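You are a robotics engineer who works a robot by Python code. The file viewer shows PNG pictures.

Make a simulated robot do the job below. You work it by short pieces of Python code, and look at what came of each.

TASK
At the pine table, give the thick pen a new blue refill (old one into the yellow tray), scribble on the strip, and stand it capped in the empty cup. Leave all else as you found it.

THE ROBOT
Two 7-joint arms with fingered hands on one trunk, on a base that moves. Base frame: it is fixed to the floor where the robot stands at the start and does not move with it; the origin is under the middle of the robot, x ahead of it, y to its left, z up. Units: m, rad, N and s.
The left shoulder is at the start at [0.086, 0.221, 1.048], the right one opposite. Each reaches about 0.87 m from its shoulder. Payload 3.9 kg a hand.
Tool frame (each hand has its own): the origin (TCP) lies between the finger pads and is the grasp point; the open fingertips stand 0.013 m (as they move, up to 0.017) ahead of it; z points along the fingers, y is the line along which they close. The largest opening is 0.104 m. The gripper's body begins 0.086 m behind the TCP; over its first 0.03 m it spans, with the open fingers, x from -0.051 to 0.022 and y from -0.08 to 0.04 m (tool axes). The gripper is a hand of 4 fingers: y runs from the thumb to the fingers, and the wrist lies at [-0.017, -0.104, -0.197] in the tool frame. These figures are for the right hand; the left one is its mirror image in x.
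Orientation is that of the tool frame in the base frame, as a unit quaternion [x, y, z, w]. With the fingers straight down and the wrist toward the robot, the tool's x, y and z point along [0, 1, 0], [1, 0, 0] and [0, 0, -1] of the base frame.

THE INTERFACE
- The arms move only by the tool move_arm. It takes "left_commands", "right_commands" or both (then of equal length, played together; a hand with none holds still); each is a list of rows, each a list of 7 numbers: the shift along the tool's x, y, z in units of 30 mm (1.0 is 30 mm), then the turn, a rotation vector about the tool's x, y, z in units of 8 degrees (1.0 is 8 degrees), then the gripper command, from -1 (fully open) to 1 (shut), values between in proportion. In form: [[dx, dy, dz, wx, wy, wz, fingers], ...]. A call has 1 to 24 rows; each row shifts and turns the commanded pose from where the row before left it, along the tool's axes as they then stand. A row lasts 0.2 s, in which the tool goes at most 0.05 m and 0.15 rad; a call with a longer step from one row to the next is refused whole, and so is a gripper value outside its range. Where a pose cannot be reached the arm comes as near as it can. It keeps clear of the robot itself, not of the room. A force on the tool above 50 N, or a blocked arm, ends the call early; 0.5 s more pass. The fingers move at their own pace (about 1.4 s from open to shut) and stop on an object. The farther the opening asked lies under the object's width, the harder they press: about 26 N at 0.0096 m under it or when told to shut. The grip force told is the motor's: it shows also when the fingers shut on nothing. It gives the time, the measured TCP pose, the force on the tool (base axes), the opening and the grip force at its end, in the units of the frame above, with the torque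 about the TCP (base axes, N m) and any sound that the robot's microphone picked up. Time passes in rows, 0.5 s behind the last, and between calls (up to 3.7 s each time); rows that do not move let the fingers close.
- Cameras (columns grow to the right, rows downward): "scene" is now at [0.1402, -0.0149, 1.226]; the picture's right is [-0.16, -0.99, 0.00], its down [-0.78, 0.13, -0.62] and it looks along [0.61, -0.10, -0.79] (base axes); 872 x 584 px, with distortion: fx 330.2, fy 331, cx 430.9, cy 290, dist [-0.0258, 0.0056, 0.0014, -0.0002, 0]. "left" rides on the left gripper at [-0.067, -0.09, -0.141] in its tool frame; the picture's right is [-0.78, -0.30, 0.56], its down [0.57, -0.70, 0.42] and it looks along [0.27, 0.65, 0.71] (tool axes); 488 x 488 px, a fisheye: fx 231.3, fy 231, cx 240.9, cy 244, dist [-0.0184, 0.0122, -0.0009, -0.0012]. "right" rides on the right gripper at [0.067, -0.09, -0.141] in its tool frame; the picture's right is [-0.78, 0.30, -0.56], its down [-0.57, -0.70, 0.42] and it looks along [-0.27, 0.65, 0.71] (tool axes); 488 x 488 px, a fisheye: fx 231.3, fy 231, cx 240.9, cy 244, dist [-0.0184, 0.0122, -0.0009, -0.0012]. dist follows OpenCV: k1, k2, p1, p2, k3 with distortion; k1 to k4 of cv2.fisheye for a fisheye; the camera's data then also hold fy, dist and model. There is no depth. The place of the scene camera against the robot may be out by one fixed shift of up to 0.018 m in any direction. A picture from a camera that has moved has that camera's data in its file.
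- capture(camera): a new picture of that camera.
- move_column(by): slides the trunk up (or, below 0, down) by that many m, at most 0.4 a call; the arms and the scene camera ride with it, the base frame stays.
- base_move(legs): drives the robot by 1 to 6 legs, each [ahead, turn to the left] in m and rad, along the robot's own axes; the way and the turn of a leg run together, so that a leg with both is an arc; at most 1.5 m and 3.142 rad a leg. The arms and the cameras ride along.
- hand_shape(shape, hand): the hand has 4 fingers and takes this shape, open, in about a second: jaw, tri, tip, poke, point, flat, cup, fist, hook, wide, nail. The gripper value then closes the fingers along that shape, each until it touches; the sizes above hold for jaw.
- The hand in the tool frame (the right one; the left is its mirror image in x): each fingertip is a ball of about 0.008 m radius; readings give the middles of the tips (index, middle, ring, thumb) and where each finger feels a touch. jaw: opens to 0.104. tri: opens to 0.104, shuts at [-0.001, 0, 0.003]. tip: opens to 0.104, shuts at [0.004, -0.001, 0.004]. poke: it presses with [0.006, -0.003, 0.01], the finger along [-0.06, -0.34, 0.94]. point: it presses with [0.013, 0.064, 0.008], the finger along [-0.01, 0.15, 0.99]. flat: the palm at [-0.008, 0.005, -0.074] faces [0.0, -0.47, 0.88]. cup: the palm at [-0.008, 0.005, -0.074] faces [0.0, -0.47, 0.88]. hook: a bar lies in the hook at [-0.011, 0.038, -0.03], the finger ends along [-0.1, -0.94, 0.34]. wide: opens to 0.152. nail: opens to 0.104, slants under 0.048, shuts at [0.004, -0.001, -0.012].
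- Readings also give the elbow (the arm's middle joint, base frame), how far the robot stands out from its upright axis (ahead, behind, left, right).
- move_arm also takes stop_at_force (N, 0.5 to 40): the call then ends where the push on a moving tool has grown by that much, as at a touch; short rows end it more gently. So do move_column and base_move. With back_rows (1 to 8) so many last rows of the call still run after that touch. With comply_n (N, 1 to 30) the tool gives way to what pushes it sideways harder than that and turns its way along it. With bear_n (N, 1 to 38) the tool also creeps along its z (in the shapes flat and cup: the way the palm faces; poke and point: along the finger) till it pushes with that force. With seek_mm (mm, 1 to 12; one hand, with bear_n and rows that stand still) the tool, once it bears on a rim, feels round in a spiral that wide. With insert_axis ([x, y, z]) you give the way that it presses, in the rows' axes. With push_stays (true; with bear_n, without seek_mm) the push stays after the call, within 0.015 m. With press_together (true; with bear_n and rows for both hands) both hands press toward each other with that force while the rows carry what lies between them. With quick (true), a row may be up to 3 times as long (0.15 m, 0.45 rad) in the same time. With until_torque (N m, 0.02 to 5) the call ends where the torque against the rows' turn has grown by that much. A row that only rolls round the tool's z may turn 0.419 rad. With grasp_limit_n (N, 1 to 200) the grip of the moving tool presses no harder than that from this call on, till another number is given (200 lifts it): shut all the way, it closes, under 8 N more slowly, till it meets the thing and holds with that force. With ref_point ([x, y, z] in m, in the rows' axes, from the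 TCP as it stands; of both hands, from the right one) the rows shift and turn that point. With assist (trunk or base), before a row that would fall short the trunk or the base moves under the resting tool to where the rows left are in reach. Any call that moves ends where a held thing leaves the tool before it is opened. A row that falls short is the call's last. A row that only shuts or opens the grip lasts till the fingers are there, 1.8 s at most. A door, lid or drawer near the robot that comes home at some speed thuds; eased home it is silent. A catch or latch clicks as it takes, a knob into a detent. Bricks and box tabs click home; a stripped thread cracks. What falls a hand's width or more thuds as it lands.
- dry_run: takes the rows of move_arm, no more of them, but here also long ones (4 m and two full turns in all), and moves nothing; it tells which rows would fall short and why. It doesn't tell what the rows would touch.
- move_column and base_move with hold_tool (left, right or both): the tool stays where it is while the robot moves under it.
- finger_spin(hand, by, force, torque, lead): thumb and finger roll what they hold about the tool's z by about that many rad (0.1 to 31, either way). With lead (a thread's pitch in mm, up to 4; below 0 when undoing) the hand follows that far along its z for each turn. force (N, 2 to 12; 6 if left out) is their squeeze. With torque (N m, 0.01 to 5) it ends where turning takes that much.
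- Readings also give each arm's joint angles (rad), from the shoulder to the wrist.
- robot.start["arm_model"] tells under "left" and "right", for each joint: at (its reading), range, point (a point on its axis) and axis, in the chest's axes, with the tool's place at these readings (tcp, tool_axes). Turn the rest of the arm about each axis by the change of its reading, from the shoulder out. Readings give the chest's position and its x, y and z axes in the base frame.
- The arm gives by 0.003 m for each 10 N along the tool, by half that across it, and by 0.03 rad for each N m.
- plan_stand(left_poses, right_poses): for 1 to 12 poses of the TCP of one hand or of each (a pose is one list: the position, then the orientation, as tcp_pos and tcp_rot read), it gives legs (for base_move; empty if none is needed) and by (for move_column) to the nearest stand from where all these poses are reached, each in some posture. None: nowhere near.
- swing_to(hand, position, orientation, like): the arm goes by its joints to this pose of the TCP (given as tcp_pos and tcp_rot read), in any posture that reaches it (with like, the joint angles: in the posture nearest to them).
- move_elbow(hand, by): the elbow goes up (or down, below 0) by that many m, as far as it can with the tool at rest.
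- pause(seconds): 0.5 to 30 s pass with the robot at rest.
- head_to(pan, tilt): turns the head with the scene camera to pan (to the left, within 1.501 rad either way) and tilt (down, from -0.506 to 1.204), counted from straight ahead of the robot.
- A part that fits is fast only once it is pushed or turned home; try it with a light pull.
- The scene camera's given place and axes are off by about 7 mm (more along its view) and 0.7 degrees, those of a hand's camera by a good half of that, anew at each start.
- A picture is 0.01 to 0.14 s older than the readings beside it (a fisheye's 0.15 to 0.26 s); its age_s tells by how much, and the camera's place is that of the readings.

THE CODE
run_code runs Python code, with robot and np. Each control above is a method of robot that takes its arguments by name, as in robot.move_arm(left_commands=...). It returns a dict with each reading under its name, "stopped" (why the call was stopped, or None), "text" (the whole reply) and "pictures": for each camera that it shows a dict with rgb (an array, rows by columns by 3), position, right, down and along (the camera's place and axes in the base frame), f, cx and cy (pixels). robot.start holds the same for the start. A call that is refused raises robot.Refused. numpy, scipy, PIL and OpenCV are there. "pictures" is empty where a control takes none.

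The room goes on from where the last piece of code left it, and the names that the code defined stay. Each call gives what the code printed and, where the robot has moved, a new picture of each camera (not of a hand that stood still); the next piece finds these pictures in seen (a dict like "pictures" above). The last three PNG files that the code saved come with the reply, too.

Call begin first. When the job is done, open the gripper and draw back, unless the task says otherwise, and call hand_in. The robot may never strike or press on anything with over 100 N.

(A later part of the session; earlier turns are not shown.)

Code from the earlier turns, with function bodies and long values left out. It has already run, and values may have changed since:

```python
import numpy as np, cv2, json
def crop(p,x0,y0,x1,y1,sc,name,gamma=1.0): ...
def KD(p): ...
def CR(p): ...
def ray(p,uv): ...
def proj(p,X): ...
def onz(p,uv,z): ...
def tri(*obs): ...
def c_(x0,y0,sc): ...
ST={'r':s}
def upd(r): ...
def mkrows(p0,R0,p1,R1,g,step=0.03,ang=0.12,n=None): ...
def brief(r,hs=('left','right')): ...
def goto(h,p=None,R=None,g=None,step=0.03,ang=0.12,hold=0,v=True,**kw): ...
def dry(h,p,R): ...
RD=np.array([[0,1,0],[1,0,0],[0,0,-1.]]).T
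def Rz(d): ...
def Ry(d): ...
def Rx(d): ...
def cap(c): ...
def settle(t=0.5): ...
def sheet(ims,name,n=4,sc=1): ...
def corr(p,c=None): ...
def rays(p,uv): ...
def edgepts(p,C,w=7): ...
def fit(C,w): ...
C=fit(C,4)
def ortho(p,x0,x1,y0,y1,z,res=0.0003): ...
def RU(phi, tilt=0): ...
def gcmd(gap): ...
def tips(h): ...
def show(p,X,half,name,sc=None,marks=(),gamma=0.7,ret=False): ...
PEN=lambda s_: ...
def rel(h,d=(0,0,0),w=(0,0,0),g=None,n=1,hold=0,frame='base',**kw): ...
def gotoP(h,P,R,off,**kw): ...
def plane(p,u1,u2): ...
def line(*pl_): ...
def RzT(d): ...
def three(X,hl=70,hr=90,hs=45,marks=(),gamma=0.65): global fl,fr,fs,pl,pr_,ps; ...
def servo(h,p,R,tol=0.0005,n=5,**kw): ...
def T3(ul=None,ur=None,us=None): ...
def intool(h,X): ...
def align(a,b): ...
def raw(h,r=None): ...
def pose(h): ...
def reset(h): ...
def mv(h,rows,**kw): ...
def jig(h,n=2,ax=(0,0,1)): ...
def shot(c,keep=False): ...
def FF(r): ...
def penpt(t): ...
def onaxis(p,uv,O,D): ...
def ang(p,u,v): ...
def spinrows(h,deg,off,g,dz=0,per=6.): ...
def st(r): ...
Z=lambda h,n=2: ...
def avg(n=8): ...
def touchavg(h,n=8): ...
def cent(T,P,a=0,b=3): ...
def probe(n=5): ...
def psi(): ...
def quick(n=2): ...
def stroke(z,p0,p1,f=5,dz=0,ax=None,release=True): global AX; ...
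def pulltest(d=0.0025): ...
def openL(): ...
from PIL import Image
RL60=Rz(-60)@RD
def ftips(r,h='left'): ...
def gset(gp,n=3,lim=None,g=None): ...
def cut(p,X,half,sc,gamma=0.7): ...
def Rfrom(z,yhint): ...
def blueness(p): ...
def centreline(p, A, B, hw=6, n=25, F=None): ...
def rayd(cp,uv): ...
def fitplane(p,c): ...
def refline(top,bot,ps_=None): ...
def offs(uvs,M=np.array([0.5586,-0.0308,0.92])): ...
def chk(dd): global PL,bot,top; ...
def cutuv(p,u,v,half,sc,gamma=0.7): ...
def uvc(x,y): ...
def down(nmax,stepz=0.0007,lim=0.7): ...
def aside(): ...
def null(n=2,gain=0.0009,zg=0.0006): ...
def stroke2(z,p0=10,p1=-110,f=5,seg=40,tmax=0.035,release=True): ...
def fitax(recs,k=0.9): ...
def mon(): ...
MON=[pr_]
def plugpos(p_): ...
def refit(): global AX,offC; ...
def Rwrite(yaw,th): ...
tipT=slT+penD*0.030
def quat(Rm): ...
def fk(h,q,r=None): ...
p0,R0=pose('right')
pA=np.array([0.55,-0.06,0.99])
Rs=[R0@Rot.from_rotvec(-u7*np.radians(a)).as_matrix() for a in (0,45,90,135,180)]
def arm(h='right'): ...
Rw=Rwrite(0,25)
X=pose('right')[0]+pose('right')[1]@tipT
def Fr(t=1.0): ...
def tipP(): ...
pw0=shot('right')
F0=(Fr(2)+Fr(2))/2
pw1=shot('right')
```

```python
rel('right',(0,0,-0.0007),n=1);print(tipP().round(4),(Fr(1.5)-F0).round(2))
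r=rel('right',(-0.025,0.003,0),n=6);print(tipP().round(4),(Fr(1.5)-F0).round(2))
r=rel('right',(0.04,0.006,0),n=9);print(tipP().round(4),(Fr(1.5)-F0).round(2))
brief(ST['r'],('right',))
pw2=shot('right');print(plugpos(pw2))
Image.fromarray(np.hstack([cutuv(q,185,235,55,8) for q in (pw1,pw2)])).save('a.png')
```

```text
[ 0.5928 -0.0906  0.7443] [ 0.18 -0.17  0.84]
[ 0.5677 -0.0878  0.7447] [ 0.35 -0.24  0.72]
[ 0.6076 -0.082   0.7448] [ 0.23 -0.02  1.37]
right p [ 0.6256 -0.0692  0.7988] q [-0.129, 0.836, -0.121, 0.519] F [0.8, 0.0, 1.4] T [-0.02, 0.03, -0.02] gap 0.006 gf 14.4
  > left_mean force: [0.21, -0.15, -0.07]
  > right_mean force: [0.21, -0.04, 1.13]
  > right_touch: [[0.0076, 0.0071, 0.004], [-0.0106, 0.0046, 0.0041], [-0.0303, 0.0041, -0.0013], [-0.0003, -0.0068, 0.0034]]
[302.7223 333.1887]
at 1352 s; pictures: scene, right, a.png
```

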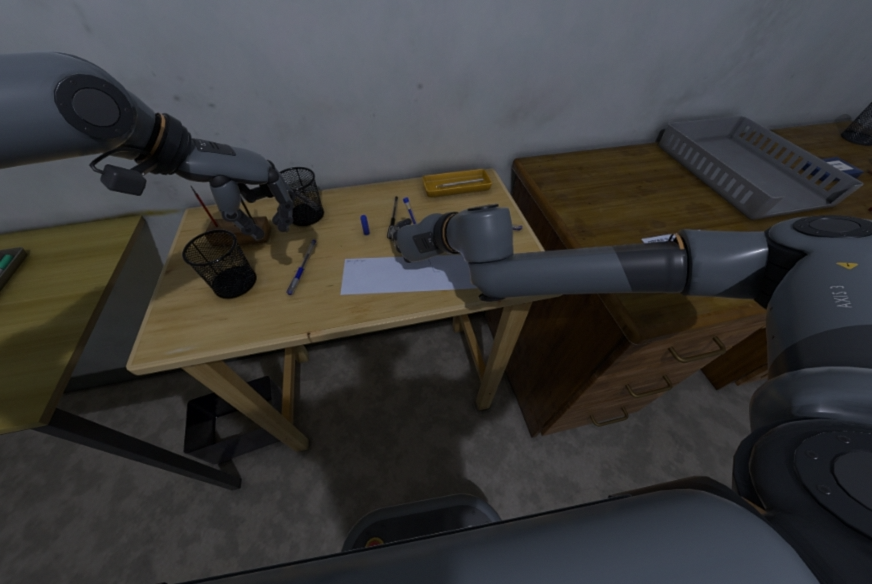

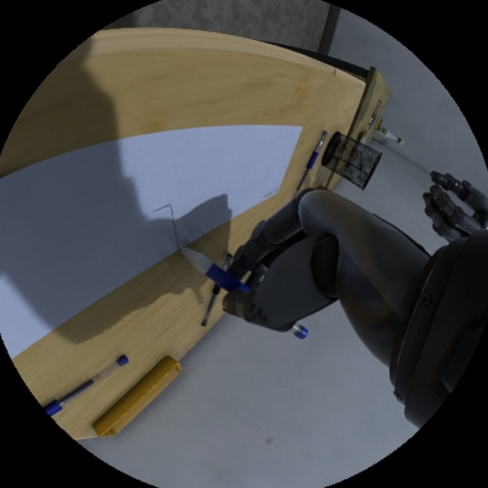

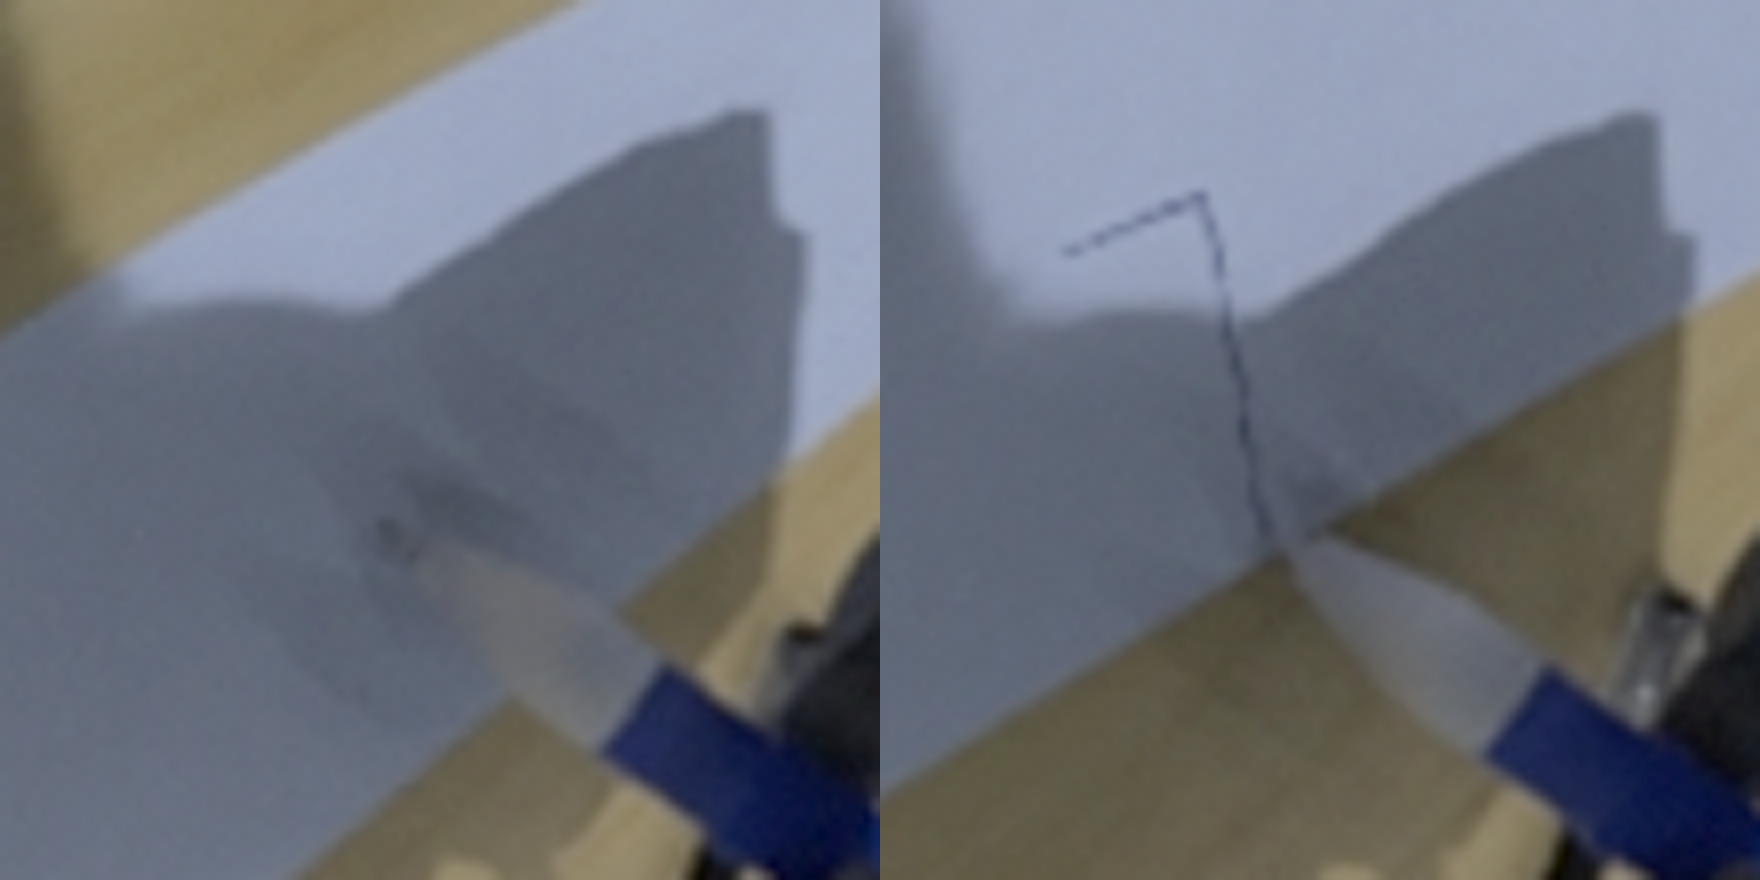

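```python
rel('right',(0,0,0.012),n=3)
rel('right',(-0.03,-0.16,0.12),n=8,hold=1)
ps=shot('scene');pl=shot('left');pr_=shot('right')
def orth(p,x0,x1,y0,y1,z,res,polys=(),name=None):
    im=ortho(p,x0,x1,y0,y1,z,res).copy();im=(255*(im/255.)**0.7).astype(np.uint8)
    for P in polys:
        for c in P: cv2.circle(im,(int(round((y1-c[1])/res)),int(round((x1-c[0])/res))),3,(255,0,0),-1)
    if name: Image.fromarray(im).save(name)
    return im
print(C)
orth(ps,0.47,0.72,-0.28,0.18,0.745,0.0004,[C],'a.png');orth(pl,0.47,0.72,-0.28,0.18,0.745,0.0004,[C],'b.png');orth(pr_,0.47,0.72,-0.28,0.18,0.745,0.0004,[C],'c.png');
```

```text
[[ 0.6285  0.1095  0.7455]
 [ 0.5337  0.1029  0.7455]
 [ 0.5534 -0.1934  0.7455]
 [ 0.6466 -0.2072  0.7455]]
at 1355 s; pictures: scene, right, a.png, b.png, c.png
```

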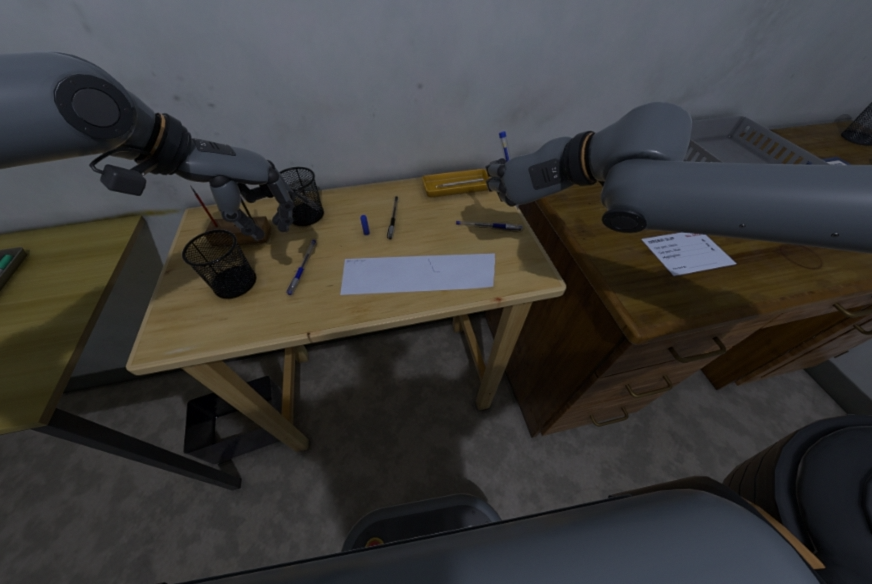

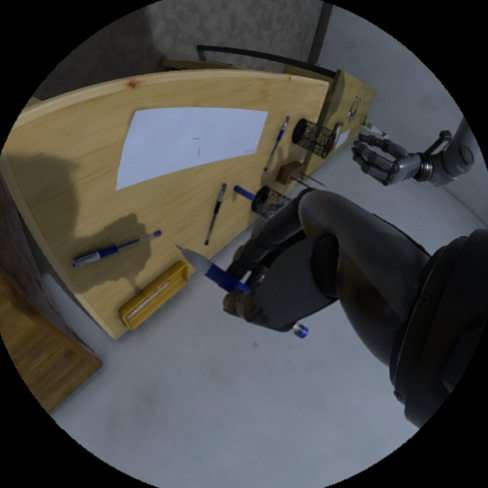

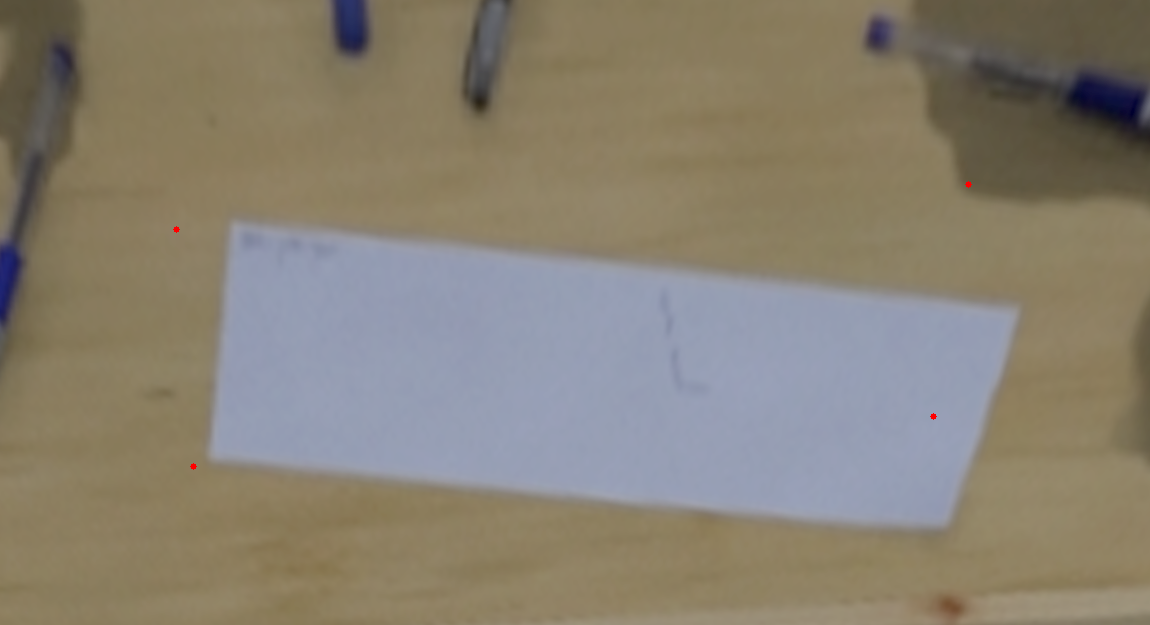

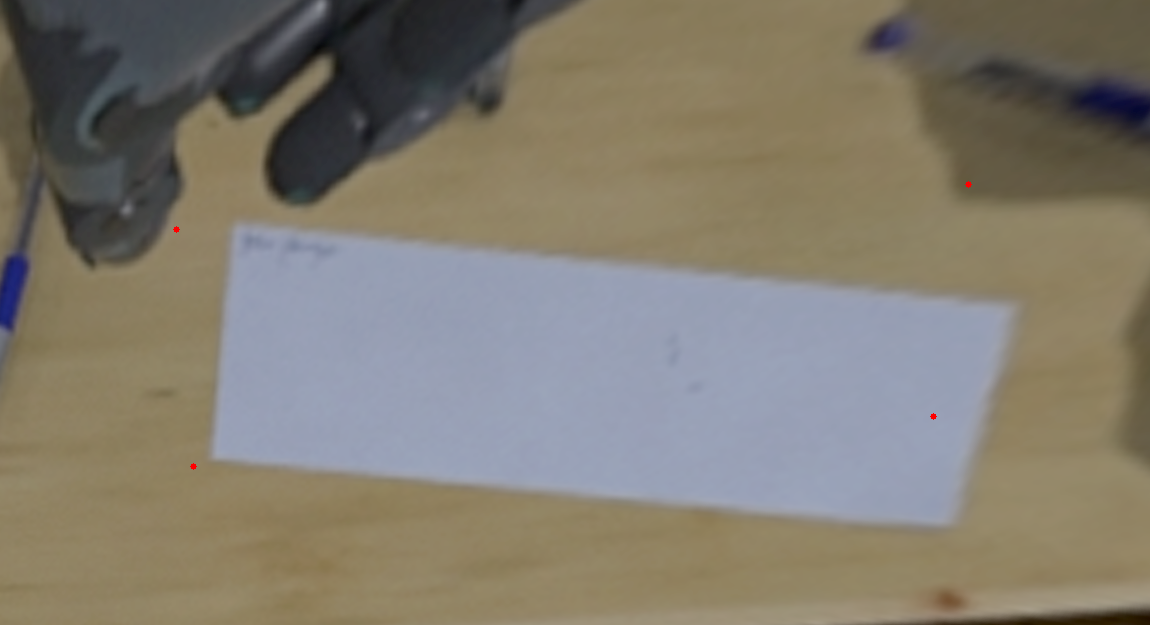

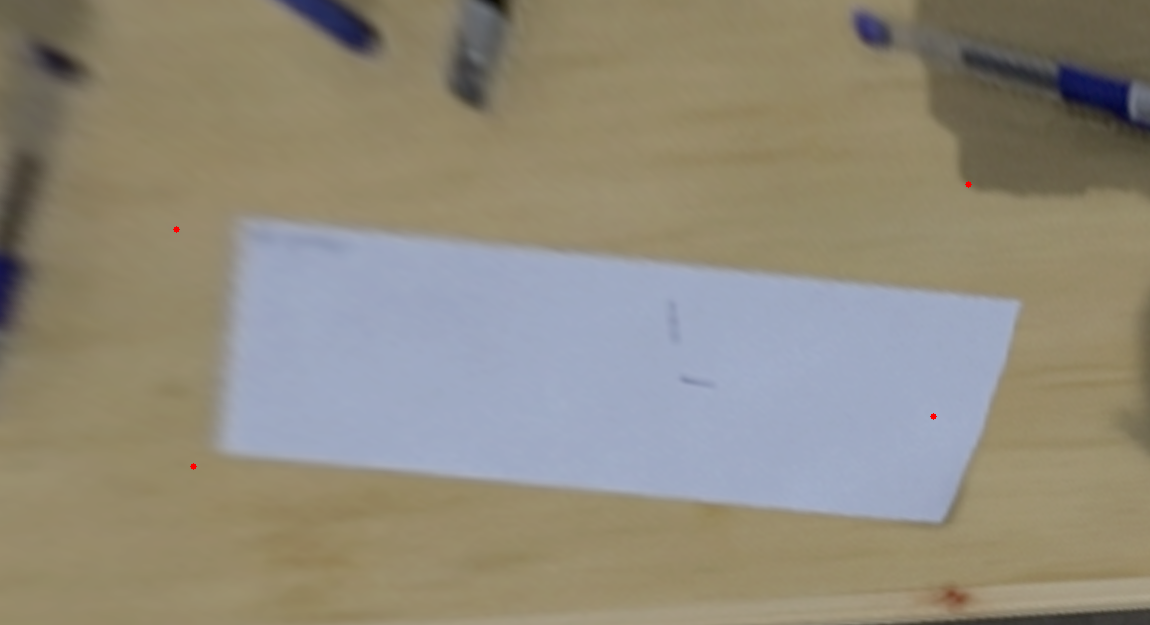

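```python
def o2b(u,v,x1=0.72,y1=0.18,res=0.0004): return np.array([x1-v*res,y1-u*res])
Cn=np.array([o2b(232,221),o2b(209,459),o2b(948,529),o2b(1020,306)])
def procr(A,B):
    a,b=A.mean(0),B.mean(0);H=(A-a).T@(B-b);th=np.arctan2(H[0,1]-H[1,0],H[0,0]+H[1,1]);Rm=Rz(np.degrees(th))[:2,:2]
    return np.degrees(th),(lambda X:(np.array(X)-a)@Rm.T+b),b-a
th,Tf,dc=procr(Cn,C[:,:2]);print(th,dc,(Tf(Cn)-C[:,:2]).round(4))
RH=Rz(-88)@RD
goto('left',(0.582,0.04,0.85),RH,g=gcmd(0.05),hold=3)
arm('left')
T,P=touchavg('left',4)
```

```text
9.331478818668176 [0.0221 0.0138] [[ 0.0003 -0.0001]
 [-0.0004  0.    ]
 [ 0.0003  0.0001]
 [-0.0002 -0.    ]]
left p [0.5798 0.042  0.8516] q [1.0, 0.016, 0.0, -0.001] F [1.3, -0.1, 0.6] T [-0.01, 0.01, -0.01] gap 0.0495 gf 0.1
  > left_mean force: [0.29, -0.49, -0.46]
  > right_mean force: [0.25, -0.15, 0.15]
  > right_touch: [[0.0084, 0.0065, 0.0044], [-0.0112, 0.0047, 0.0039], [-0.0297, 0.003, -0.0003], [-0.0007, -0.0063, 0.003]]
  > left joints allow a turn about the tool's z of: [2.443, -0.524]
   err mm [-1.4818  1.3471  1.0777] deg 0.14
  joints [1.703, 0.981, -1.623, 1.637, 2.323, -0.853, -0.827] elbow [0.33 0.36 1.14] wrist [0.59 0.15 1.05]
touch [0 0 0 0] [[0.0, 0.0, 0.0], [0.0, 0.0, 0.0], [0.0, 0.0, 0.0], [0.0, 0.0, 0.0]] 
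tips [[-10.4, 32.2, 3.8], [11.1, 33.4, 3.7], [30.1, -7.0, -53.7], [-0.4, -33.5, 2.8]] F [-0.08 -0.12  0.06] gap 0.0495 0.0
at 1359 s; pictures: scene, left
```

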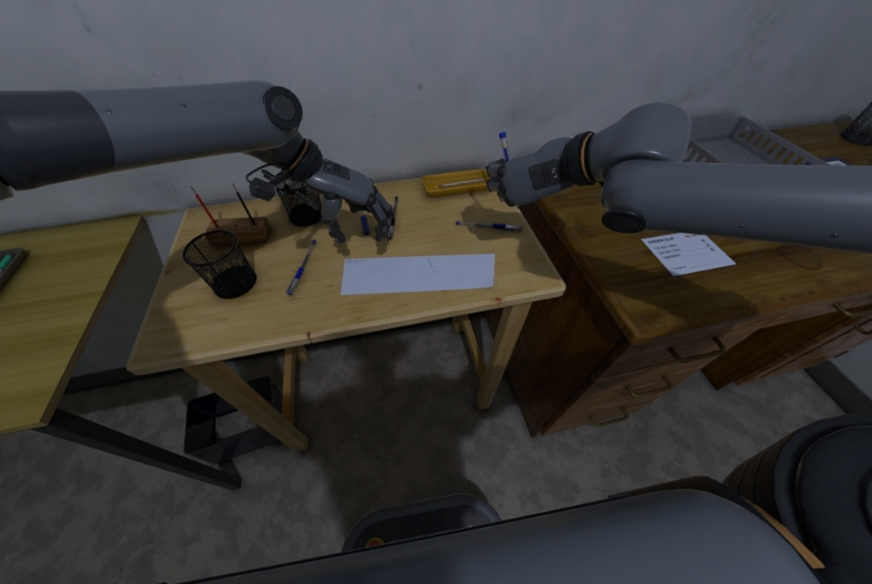

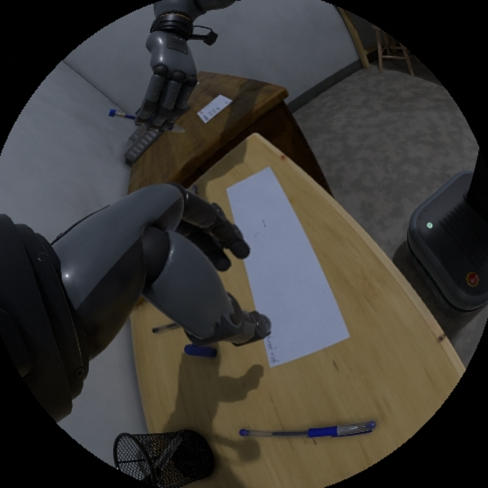

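```python
RH=Rz(-88)@RD@Rx(-0.85)
pH=np.array([0.580,0.040,0.762])
print(dry('left',pH,RH)); 
goto('left',pH,RH,step=0.015)
def Fl(t=1.0):
    r=settle(t);return np.array(r['left_mean force'])
FL0=Fl(2)
for k in range(12):
    rel('left',(0,0,-0.001),n=1)
    F=Fl(0.6)-FL0;print(pose('left')[0].round(4),F.round(2),ST['r'].get('left_touch'),ST['r']['left_finger_gap'])
    if F[2]>4:break
p_,R_=pose('left')
print(dry('left',np.r_[Tf(p_[:2]),p_[2]],Rz(th)@R_), Tf(p_[:2]))
```

```text
every row is in reach
left fingertips at the last pose, as now bent (base frame): [[0.571, 0.005, 0.759], [0.592, 0.005, 0.759], [0.61, 0.047, 0.816], [0.579, 0.072, 0.759]]
left p [0.5812 0.0375 0.7617] q [1.0, 0.016, 0.002, 0.009] F [-0.1, 0.6, -0.9] T [0.0, 0.01, 0.0] gap 0.0495 gf 0.0
  > right_touch: [[0.0076, 0.0064, 0.0039], [-0.0115, 0.0045, 0.004], [-0.03, 0.0031, 0.0005], [-0.0002, -0.0062, 0.0028]]
  > left joints allow a turn about the tool's z of: [2.443, -0.698]
   err mm [ 0.6026 -1.2555 -0.1507] deg 0.16
[0.5803 0.0384 0.7607] [0.09 0.21 0.02] None 0.0495
[0.5805 0.0384 0.7601] [-0.01  0.19 -0.03] None 0.0495
[0.5807 0.0378 0.7589] [-0.14  0.21 -0.13] None 0.0495
[0.5808 0.0374 0.7579] [ 0.11 -0.18 -0.09] None 0.0495
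[0.5809 0.0371 0.7571] [-0.17  0.25  2.05] [None, None, None, [-0.0037, -0.0388, 0.0118]] 0.0501
[0.5811 0.0371 0.7566] [0.06 0.43 3.52] [None, None, None, [-0.0041, -0.0391, 0.0134]] 0.0503
[0.5813 0.0371 0.7562] [0.77 0.45 5.44] [None, None, None, [-0.0046, -0.0384, 0.0127]] 0.0501
every row is in reach
left fingertips at the last pose, as now bent (base frame): [[0.583, 0.019, 0.752], [0.604, 0.022, 0.752], [0.614, 0.066, 0.809], [0.58, 0.086, 0.752]] [0.5873 0.0517]
at 1370 s; pictures: scene, left
```

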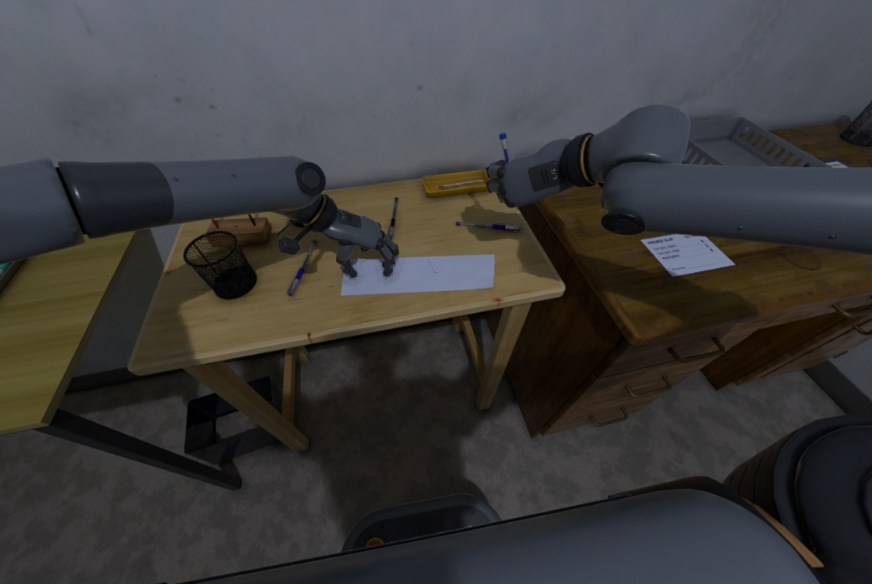

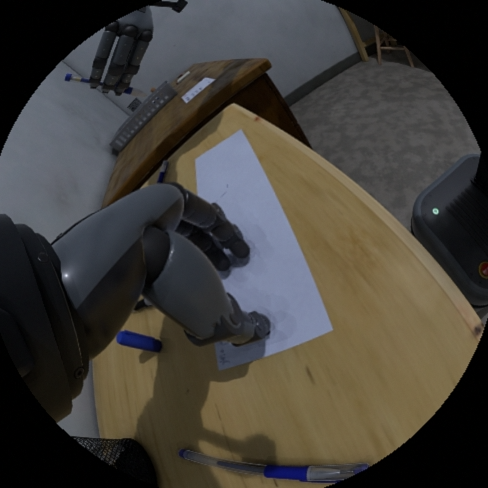

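```python
thc=np.array([-0.004,-0.0385,0.0125])
for k in range(6):
    p_,R_=pose('left');Pt=p_+R_@thc;Rn=R_@Rx(0.6)
    gotoP('left',Pt,Rn,thc,v=False)
    F=Fl(1.0)-FL0;t=ST['r'].get('left_touch');print(pose('left')[0].round(4),F.round(2),t,ST['r']['left_torque'],ST['r']['left_finger_gap'])
    if t and (t[0] or t[1]) :break
T,P=touchavg('left',4)
```

```text
[0.5815 0.0371 0.756 ] [0.58 0.67 5.59] [None, None, None, [-0.0041, -0.0374, 0.0132]] [0.19, 0.02, -0.01] 0.0498
[0.5815 0.037  0.7559] [-0.03  0.49  6.11] [[-0.0137, 0.035, 0.0124], None, None, None] [-0.21, 0.02, -0.02] 0.0493
touch [2 2 0 3] [[-14.2, 34.8, 13.0], [9.4, 31.0, 12.8], [0.0, 0.0, 0.0], [-4.0, -38.5, 12.7]] 
tips [[-9.9, 34.0, 4.0], [11.2, 32.8, 3.6], [30.1, -7.0, -53.7], [-0.3, -33.8, 2.8]] F [0.3  0.62 6.27] gap 0.0507 0.1
at 1375 s; pictures: scene
```

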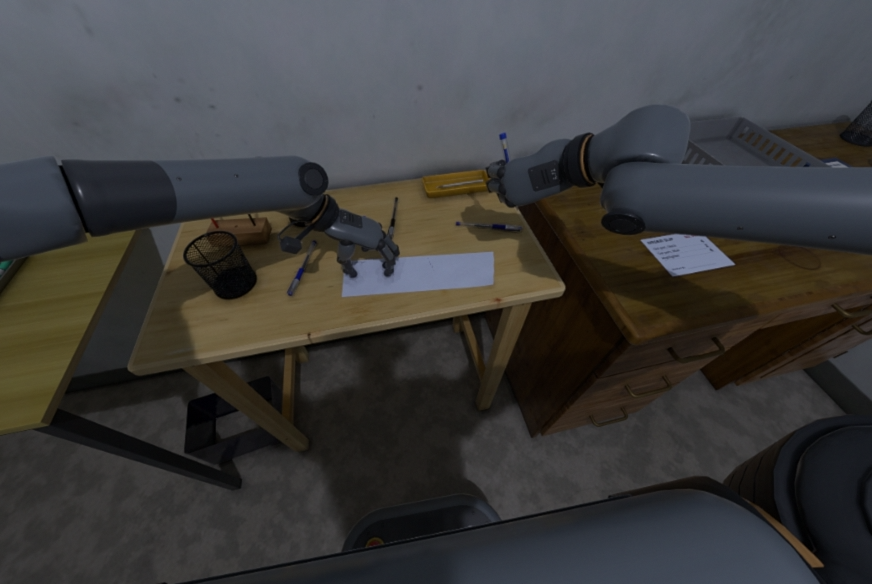

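```python
def stripfit(p=None,C0=None):
    p=p or shot('scene');res=0.001
    im=ortho(p,0.47,0.72,-0.28,0.18,0.745,res).astype(float)
    m=((im[...,2]-im[...,0])/(im.sum(2)+1)>0.02)&(im.sum(2)>150)
    return im,m
from scipy import ndimage,optimize
def strippose(p=None,x0=None):
    p=p or shot('scene');res=0.001
    im=ortho(p,0.47,0.72,-0.28,0.18,0.745,res).astype(float)
    b=(im[...,2]-im[...,0])/(im.sum(2)+1)
    wood=(b<-0.07).astype(float);paper=((b>0.035)&(im.sum(2)>130)).astype(float)
    S=ndimage.gaussian_filter(paper-wood,1.5)
    c=C[:,:2].mean(0);pts=[];sg=[]
    for i in range(4):
        a,b_=C[i,:2],C[(i+1)%4,:2];n=np.array([-(b_-a)[1],(b_-a)[0]]);n/=np.linalg.norm(n);n*=np.sign(n@(c-a))
        for t in np.linspace(0.03,0.97,int(np.linalg.norm(b_-a)/0.004)):
            for d in (0.001,0.002,0.004):
                pts+= [a+t*(b_-a)+d*n,a+t*(b_-a)-d*n];sg+=[1,-1]
    pts=np.array(pts)-c;sg=np.array(sg)
    def f(x):
        Q=pts@Rz(x[2])[:2,:2].T+c+np.array(x[:2])/1000
        return -(sg*ndimage.map_coordinates(S,[(0.72-Q[:,0])/res,(0.18-Q[:,1])/res],order=1)).mean()
    best=min(((f((a,b2,t)),(a,b2,t)) for a in range(-36,22,3) for b2 in range(-30,22,4) for t in np.arange(-15,12,1.5)))
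    r_=optimize.minimize(f,best[1],method='Nelder-Mead',options=dict(initial_simplex=np.array(best[1])+np.r_[np.zeros((1,3)),np.eye(3)*[2,2,1]]))
    return r_.x.round(1),round(-r_.fun,2)
print(strippose(ps))
for i in range(4):
    print(strippose(),Fl(2)-FL0,ST['r'].get('left_touch'))
```

```text
(array([-22.7, -13.6,  -9.5]), np.float64(0.58))
(array([-20.8, -14.8,  -7.5]), np.float64(0.53)) [0.   0.21 5.73] [[-0.0136, 0.0337, 0.0132], None, None, None]
(array([-21.4, -14.7,  -8.2]), np.float64(0.53)) [ 0.28 -1.23  5.37] None
(array([-20.1, -13.4,  -7.1]), np.float64(0.53)) [-0.06 -0.51  5.45] [[-0.0143, 0.0345, 0.0127], None, None, None]
(array([-19.9, -13.4,  -6.9]), np.float64(0.53)) [ 0.24 -0.03  6.06] [None, None, None, [-0.0036, -0.0387, 0.0141]]
at 1384 s; pictures: scene
```

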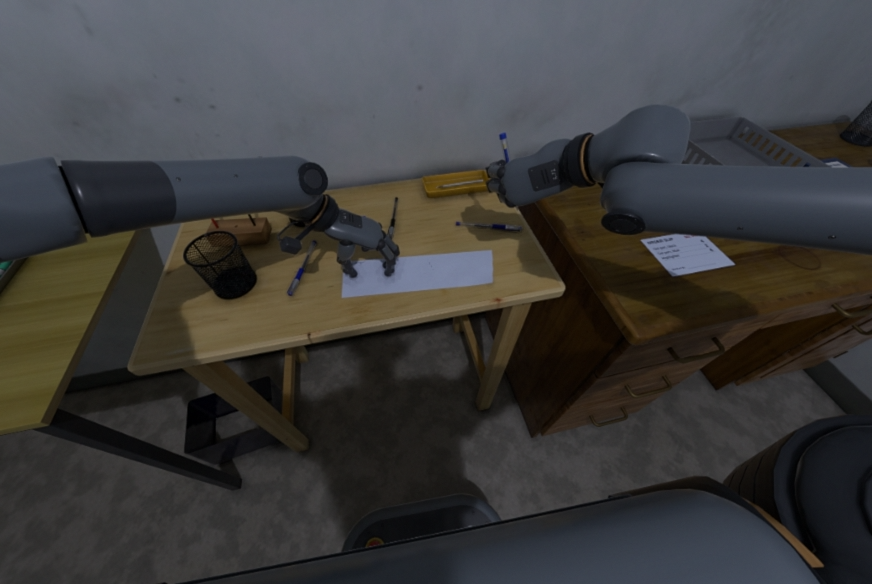

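```python
rel('left',(0,0,0.0008),n=1);print(Fl(1)-FL0,ST['r'].get('left_touch'))
def slideback(frac=1.0):
    x,q=strippose();c=C[:,:2].mean(0);p_,R_=pose('left')
    pn=Rz(-x[2])[:2,:2]@(p_[:2]-c-x[:2]/1000)+c
    pn=p_[:2]+frac*(pn-p_[:2])
    print('strip',x,q,'move',((pn-p_[:2])*1000).round(1))
    goto('left',np.r_[pn,p_[2]],Rz(-x[2]*frac)@R_,step=0.002,ang=0.015,v=False)
    print(Fl(1)-FL0,ST['r'].get('left_touch'),strippose())
slideback(0.5)
slideback(1.0)
```

```text
[-0.35 -1.04  4.16] None
strip [-21.  -12.8  -8.1] 0.53 move [3.6 6.7]
[-0.42 -0.44  3.7 ] [None, None, None, [-0.0043, -0.0387, 0.0134]] (array([-10. ,  -7.5,  -2.9]), np.float64(0.53))
strip [-10.   -7.4  -2.9] 0.53 move [5.  7.5]
[ 0.08 -0.91  3.91] [[-0.0143, 0.0346, 0.0129], None, None, None] (array([ 2.4, -1.5,  2.1]), np.float64(0.53))
at 1390 s; pictures: scene, left
```

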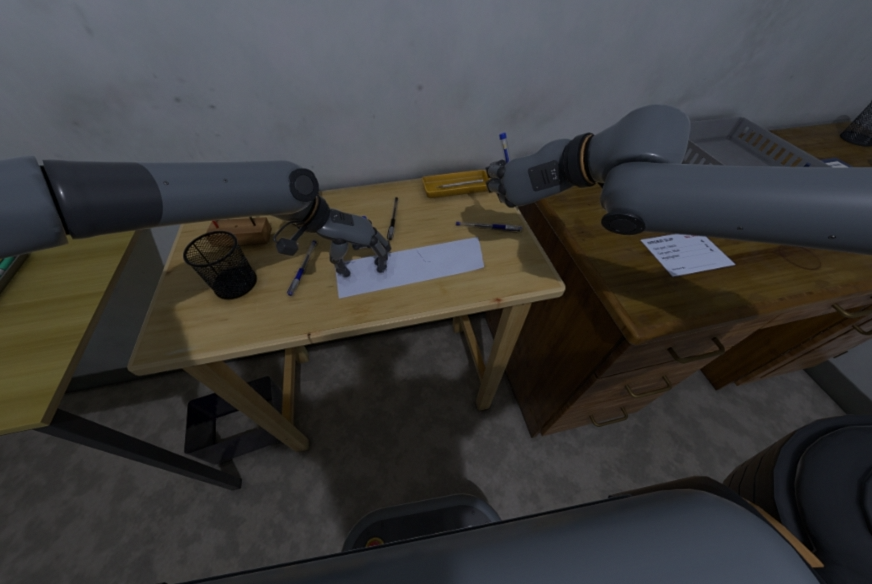

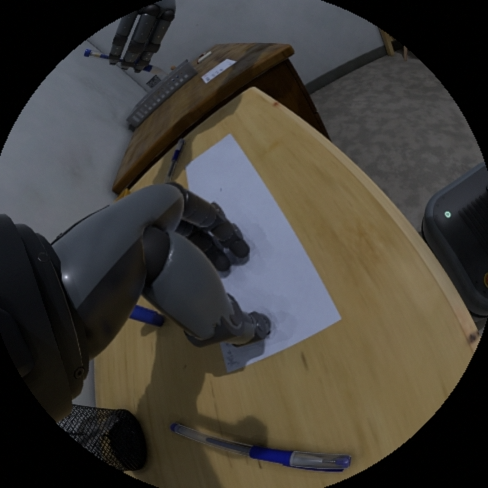

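```python
def tipto(P,**kw): return goto('right',np.array(P)-Rw@tipT,Rw,v=False,**kw)
tipto((0.603,-0.16,0.80));
print(strippose(shot('left')),strippose())
tipto((0.603,-0.16,0.752),step=0.012)
F0=Fr(1.5)
tipto((0.603,-0.16,0.747),step=0.002)
for k in range(8):
    rel('right',(0,0,-0.0008),n=1)
    F=Fr(0.8)-F0;print(tipP().round(4),F.round(2))
    if F[2]>0.9:break
print(strippose(shot('left')))
def strokes(ds,step=0.006):
    p_,R_=pose('right');rows=[]
    for d in ds:
        d=np.array([d[0],d[1],0]);n=max(1,int(np.ceil(np.linalg.norm(d)/step)))
        rows+=[list(R_.T@d/n/0.03)+[0,0,0,1]]*n
    r=mv('right',rows);print(tipP().round(4),(Fr(0.6)-F0).round(2),r['stopped'],'L',(np.array(ST['r']['left_mean force'])-FL0).round(1),strippose(shot('left')))
strokes([(-0.016,0.002),(0.032,0.004),(-0.032,0.004),(0.016,0.002)])
pw3=shot('right');print(plugpos(pw3))
Image.fromarray(cutuv(pw3,175,235,65,7)).save('a.png')
```

```text
(array([ 0. , -0.1,  1.4]), np.float64(0.44)) (array([ 1.8, -1.8,  1.7]), np.float64(0.53))
[ 0.6033 -0.1606  0.746 ] [0.27 0.24 0.25]
[ 0.6033 -0.1607  0.7453] [0.39 0.31 0.87]
[ 0.6032 -0.1609  0.7446] [0.51 0.36 1.47]
(array([-0.6, -0.2,  0.6]), np.float64(0.43))
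[ 0.6026 -0.149   0.7444] [0.61 0.42 1.05] None L [-0.2 -0.2  3.9] (array([-10.4,   2.7,  -7.6]), np.float64(0.45))
[302.9393 332.0483]
at 1404 s; pictures: scene, right, a.png
```

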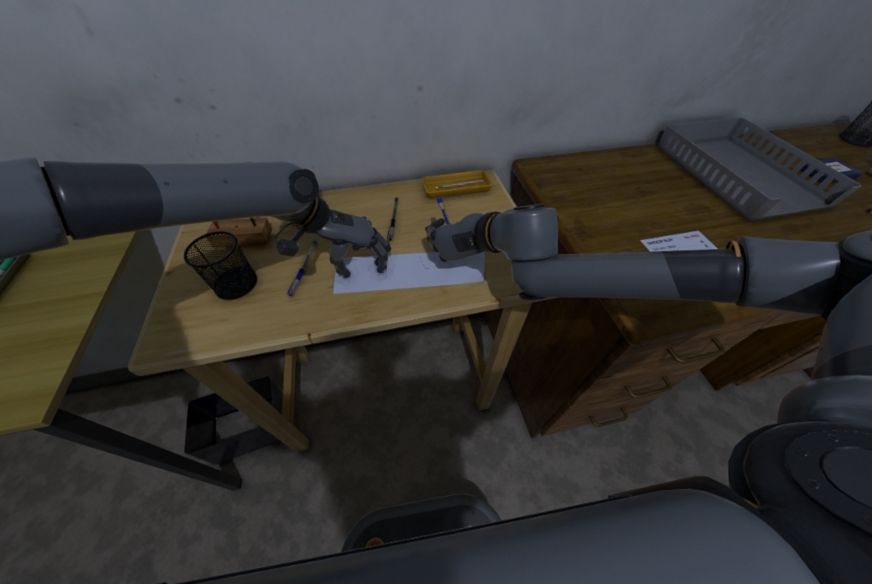

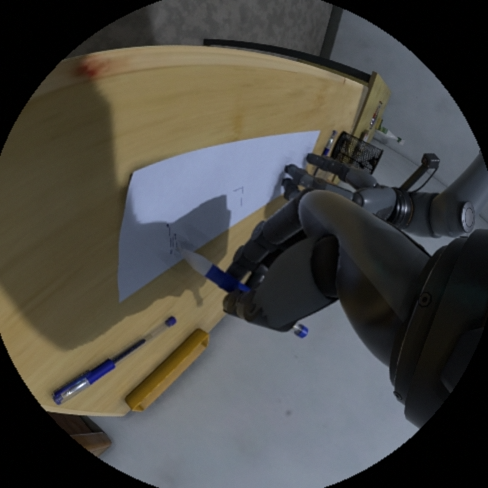

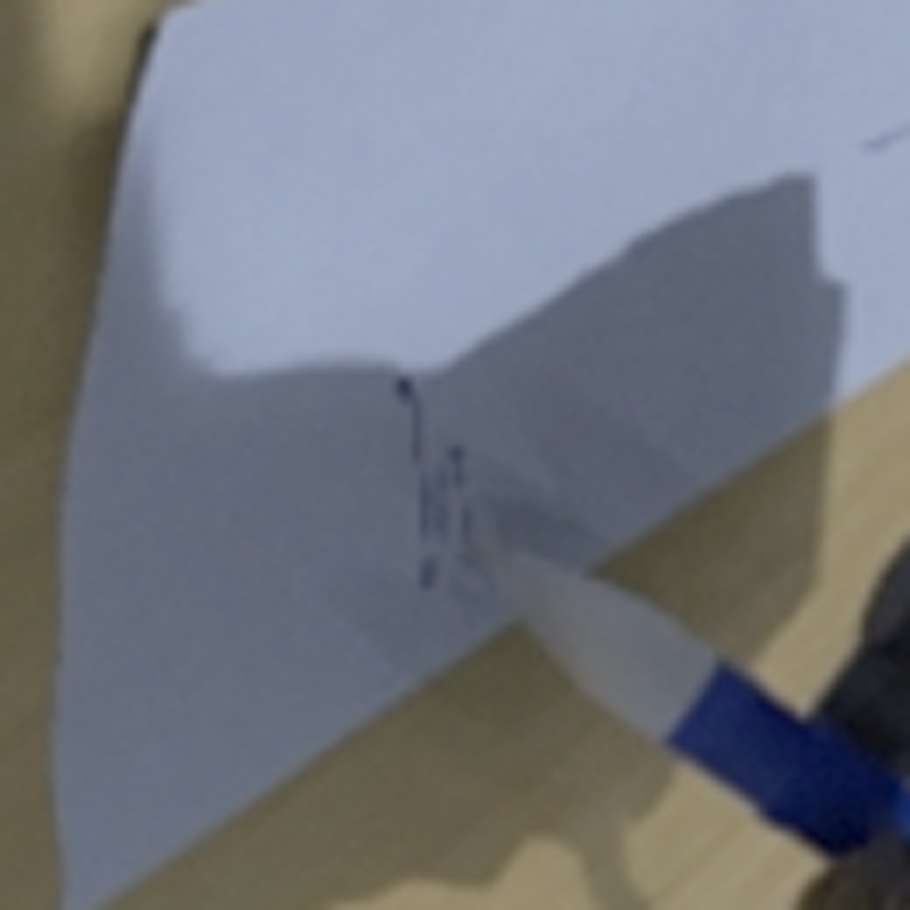

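```python
rel('right',(0,0,0.012),n=3)
def slideback(frac=1.0,cam='left'):
    x,q=strippose(shot(cam));c=C[:,:2].mean(0);p_,R_=pose('left')
    pn=Rz(-x[2])[:2,:2]@(p_[:2]-c-x[:2]/1000)+c
    pn=p_[:2]+frac*(pn-p_[:2])
    print('strip',x,q,'move',((pn-p_[:2])*1000).round(1))
    goto('left',np.r_[pn,p_[2]],Rz(-x[2]*frac)@R_,step=0.002,ang=0.015,v=False)
    print(Fl(0.6)-FL0,ST['r'].get('left_touch'),strippose(shot(cam)),ST['r']['left_joint angles'])
slideback(0.9)
rel('left',(0,0,-0.0008),n=1)
tipto((0.588,-0.15,0.752),step=0.012)
tipto((0.588,-0.15,0.7465),step=0.002)
for k in range(8):
    rel('right',(0,0,-0.0007),n=1)
    F=Fr(0.6)-F0;print(tipP().round(4),F.round(2))
    if F[2]>0.8:break
print(strippose(shot('left')))
strokes([(-0.002,0.055),(0.006,-0.055)],step=0.008)
pw3=shot('right');print(plugpos(pw3))
Image.fromarray(cutuv(pw3,185,225,75,6)).save('a.png')
```

```text
strip [-7.8  2.6 -5.3] 0.44 move [-0.9 -2.1]
[-1.05  0.4   4.98] None (array([-0. , -1. , -0.5]), np.float64(0.49)) [1.634, 0.93, -1.798, 1.674, 2.18, -0.539, -0.646]
[ 0.5881 -0.1502  0.7459] [ 0.32  0.01 -0.03]
[ 0.5882 -0.1503  0.7454] [ 0.24 -0.07 -0.21]
[ 0.5882 -0.1502  0.745 ] [ 0.22 -0.07  0.6 ]
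[ 0.5883 -0.1501  0.7445] [0.48 0.17 0.6 ]
[ 0.5883 -0.1501  0.7438] [0.85 0.13 1.67]
(array([-1.2, -2.3, -0.7]), np.float64(0.45))
[ 0.5926 -0.1502  0.7438] [0.48 0.   1.45] None L [ 0.  -0.6  4.8] (array([-8.7, -1.1, -7.2]), np.float64(0.46))
[299.6666 332.6729]
at 1420 s; pictures: scene, right, left, a.png
```

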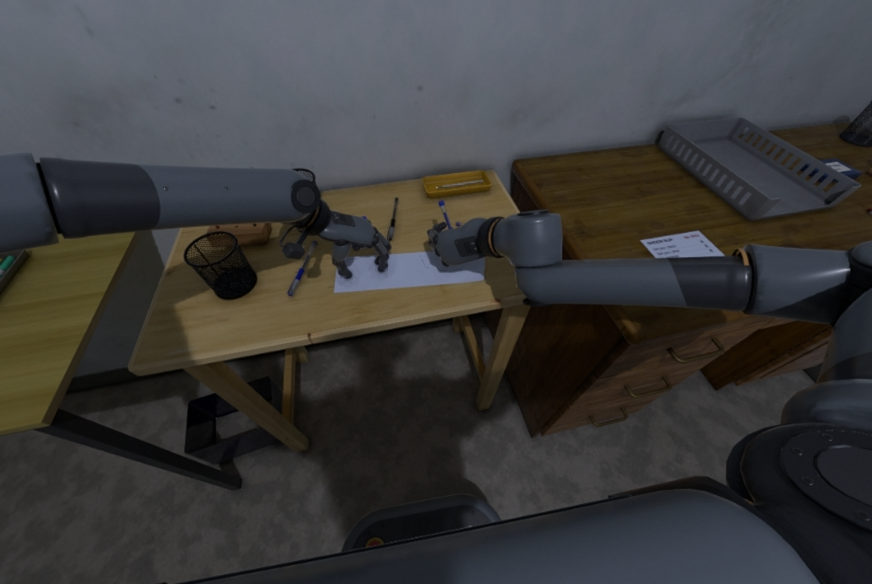

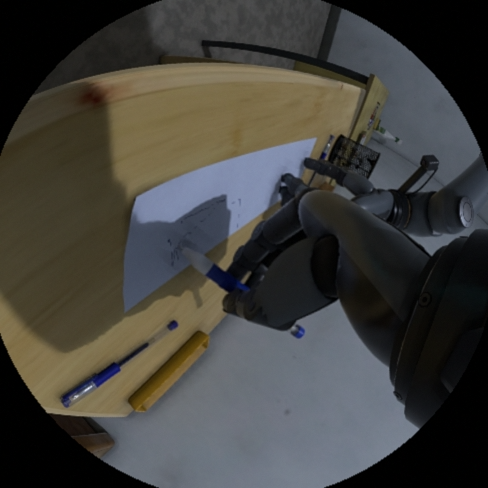

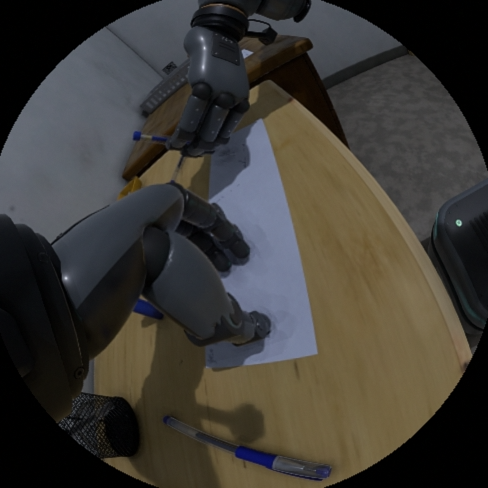

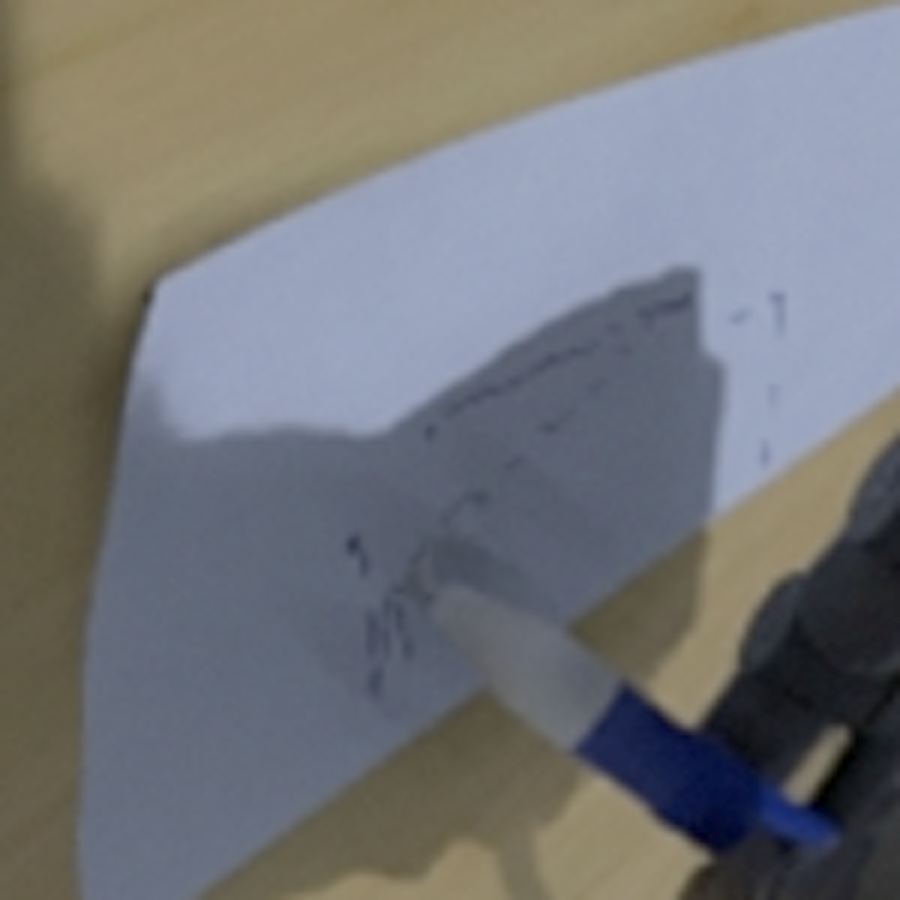

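```python
rel('right',(0,0,0.015),n=3)
slideback(1.0)
pw4=shot('right');print(plugpos(pw4))
Image.fromarray(np.vstack([np.hstack([cutuv(q,205,262,35,8) for q in (MON[-1],pw0,pw4)]),np.hstack([cutuv(q,290,325,35,8) for q in (MON[-1],pw0,pw4)])])).save('a.png')
T,P=touchavg('right',3)
for t in (10,15):
    Rr=Rwrite(0,t);print(t,[(Rr@(np.array(v)-tipT)).round(3) for v in ([0.067,-0.09,-0.141],[-0.017,-0.104,-0.197],[0.025,0.04,0.012],[0.025,0.05,-0.03])])
```

```text
strip [-7.   0.2 -6.1] 0.48 move [-3.2 -0.2]
[ 0.58 -0.84  5.44] [None, None, None, [-0.0045, -0.0375, 0.013]] (array([-2.6,  0.5, -1.5]), np.float64(0.51)) [1.735, 0.927, -1.93, 1.738, 2.157, -0.412, -0.482]
[300.5091 332.7601]
touch [3 3 3 3] [[8.2, 7.6, 4.1], [-11.2, 5.4, 3.5], [-30.3, 2.9, 1.0], [-0.1, -6.0, 2.6]] 
tips [[7.7, 12.5, 4.1], [-11.0, 11.4, 4.3], [-29.9, 8.1, 0.7], [-0.2, -12.8, 3.2]] F [-0.17 -0.15 -0.23] gap 0.005 14.9
10 [array([-0.144, -0.093,  0.046]), array([-0.178, -0.088,  0.141]), array([0.011, 0.039, 0.023]), array([-0.03,  0.05,  0.03])]
15 [array([-0.14 , -0.091,  0.06 ]), array([-0.167, -0.081,  0.158]), array([0.013, 0.04 , 0.02 ]), array([-0.028,  0.052,  0.03 ])]
at 1425 s; pictures: scene, right, left, a.png
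```

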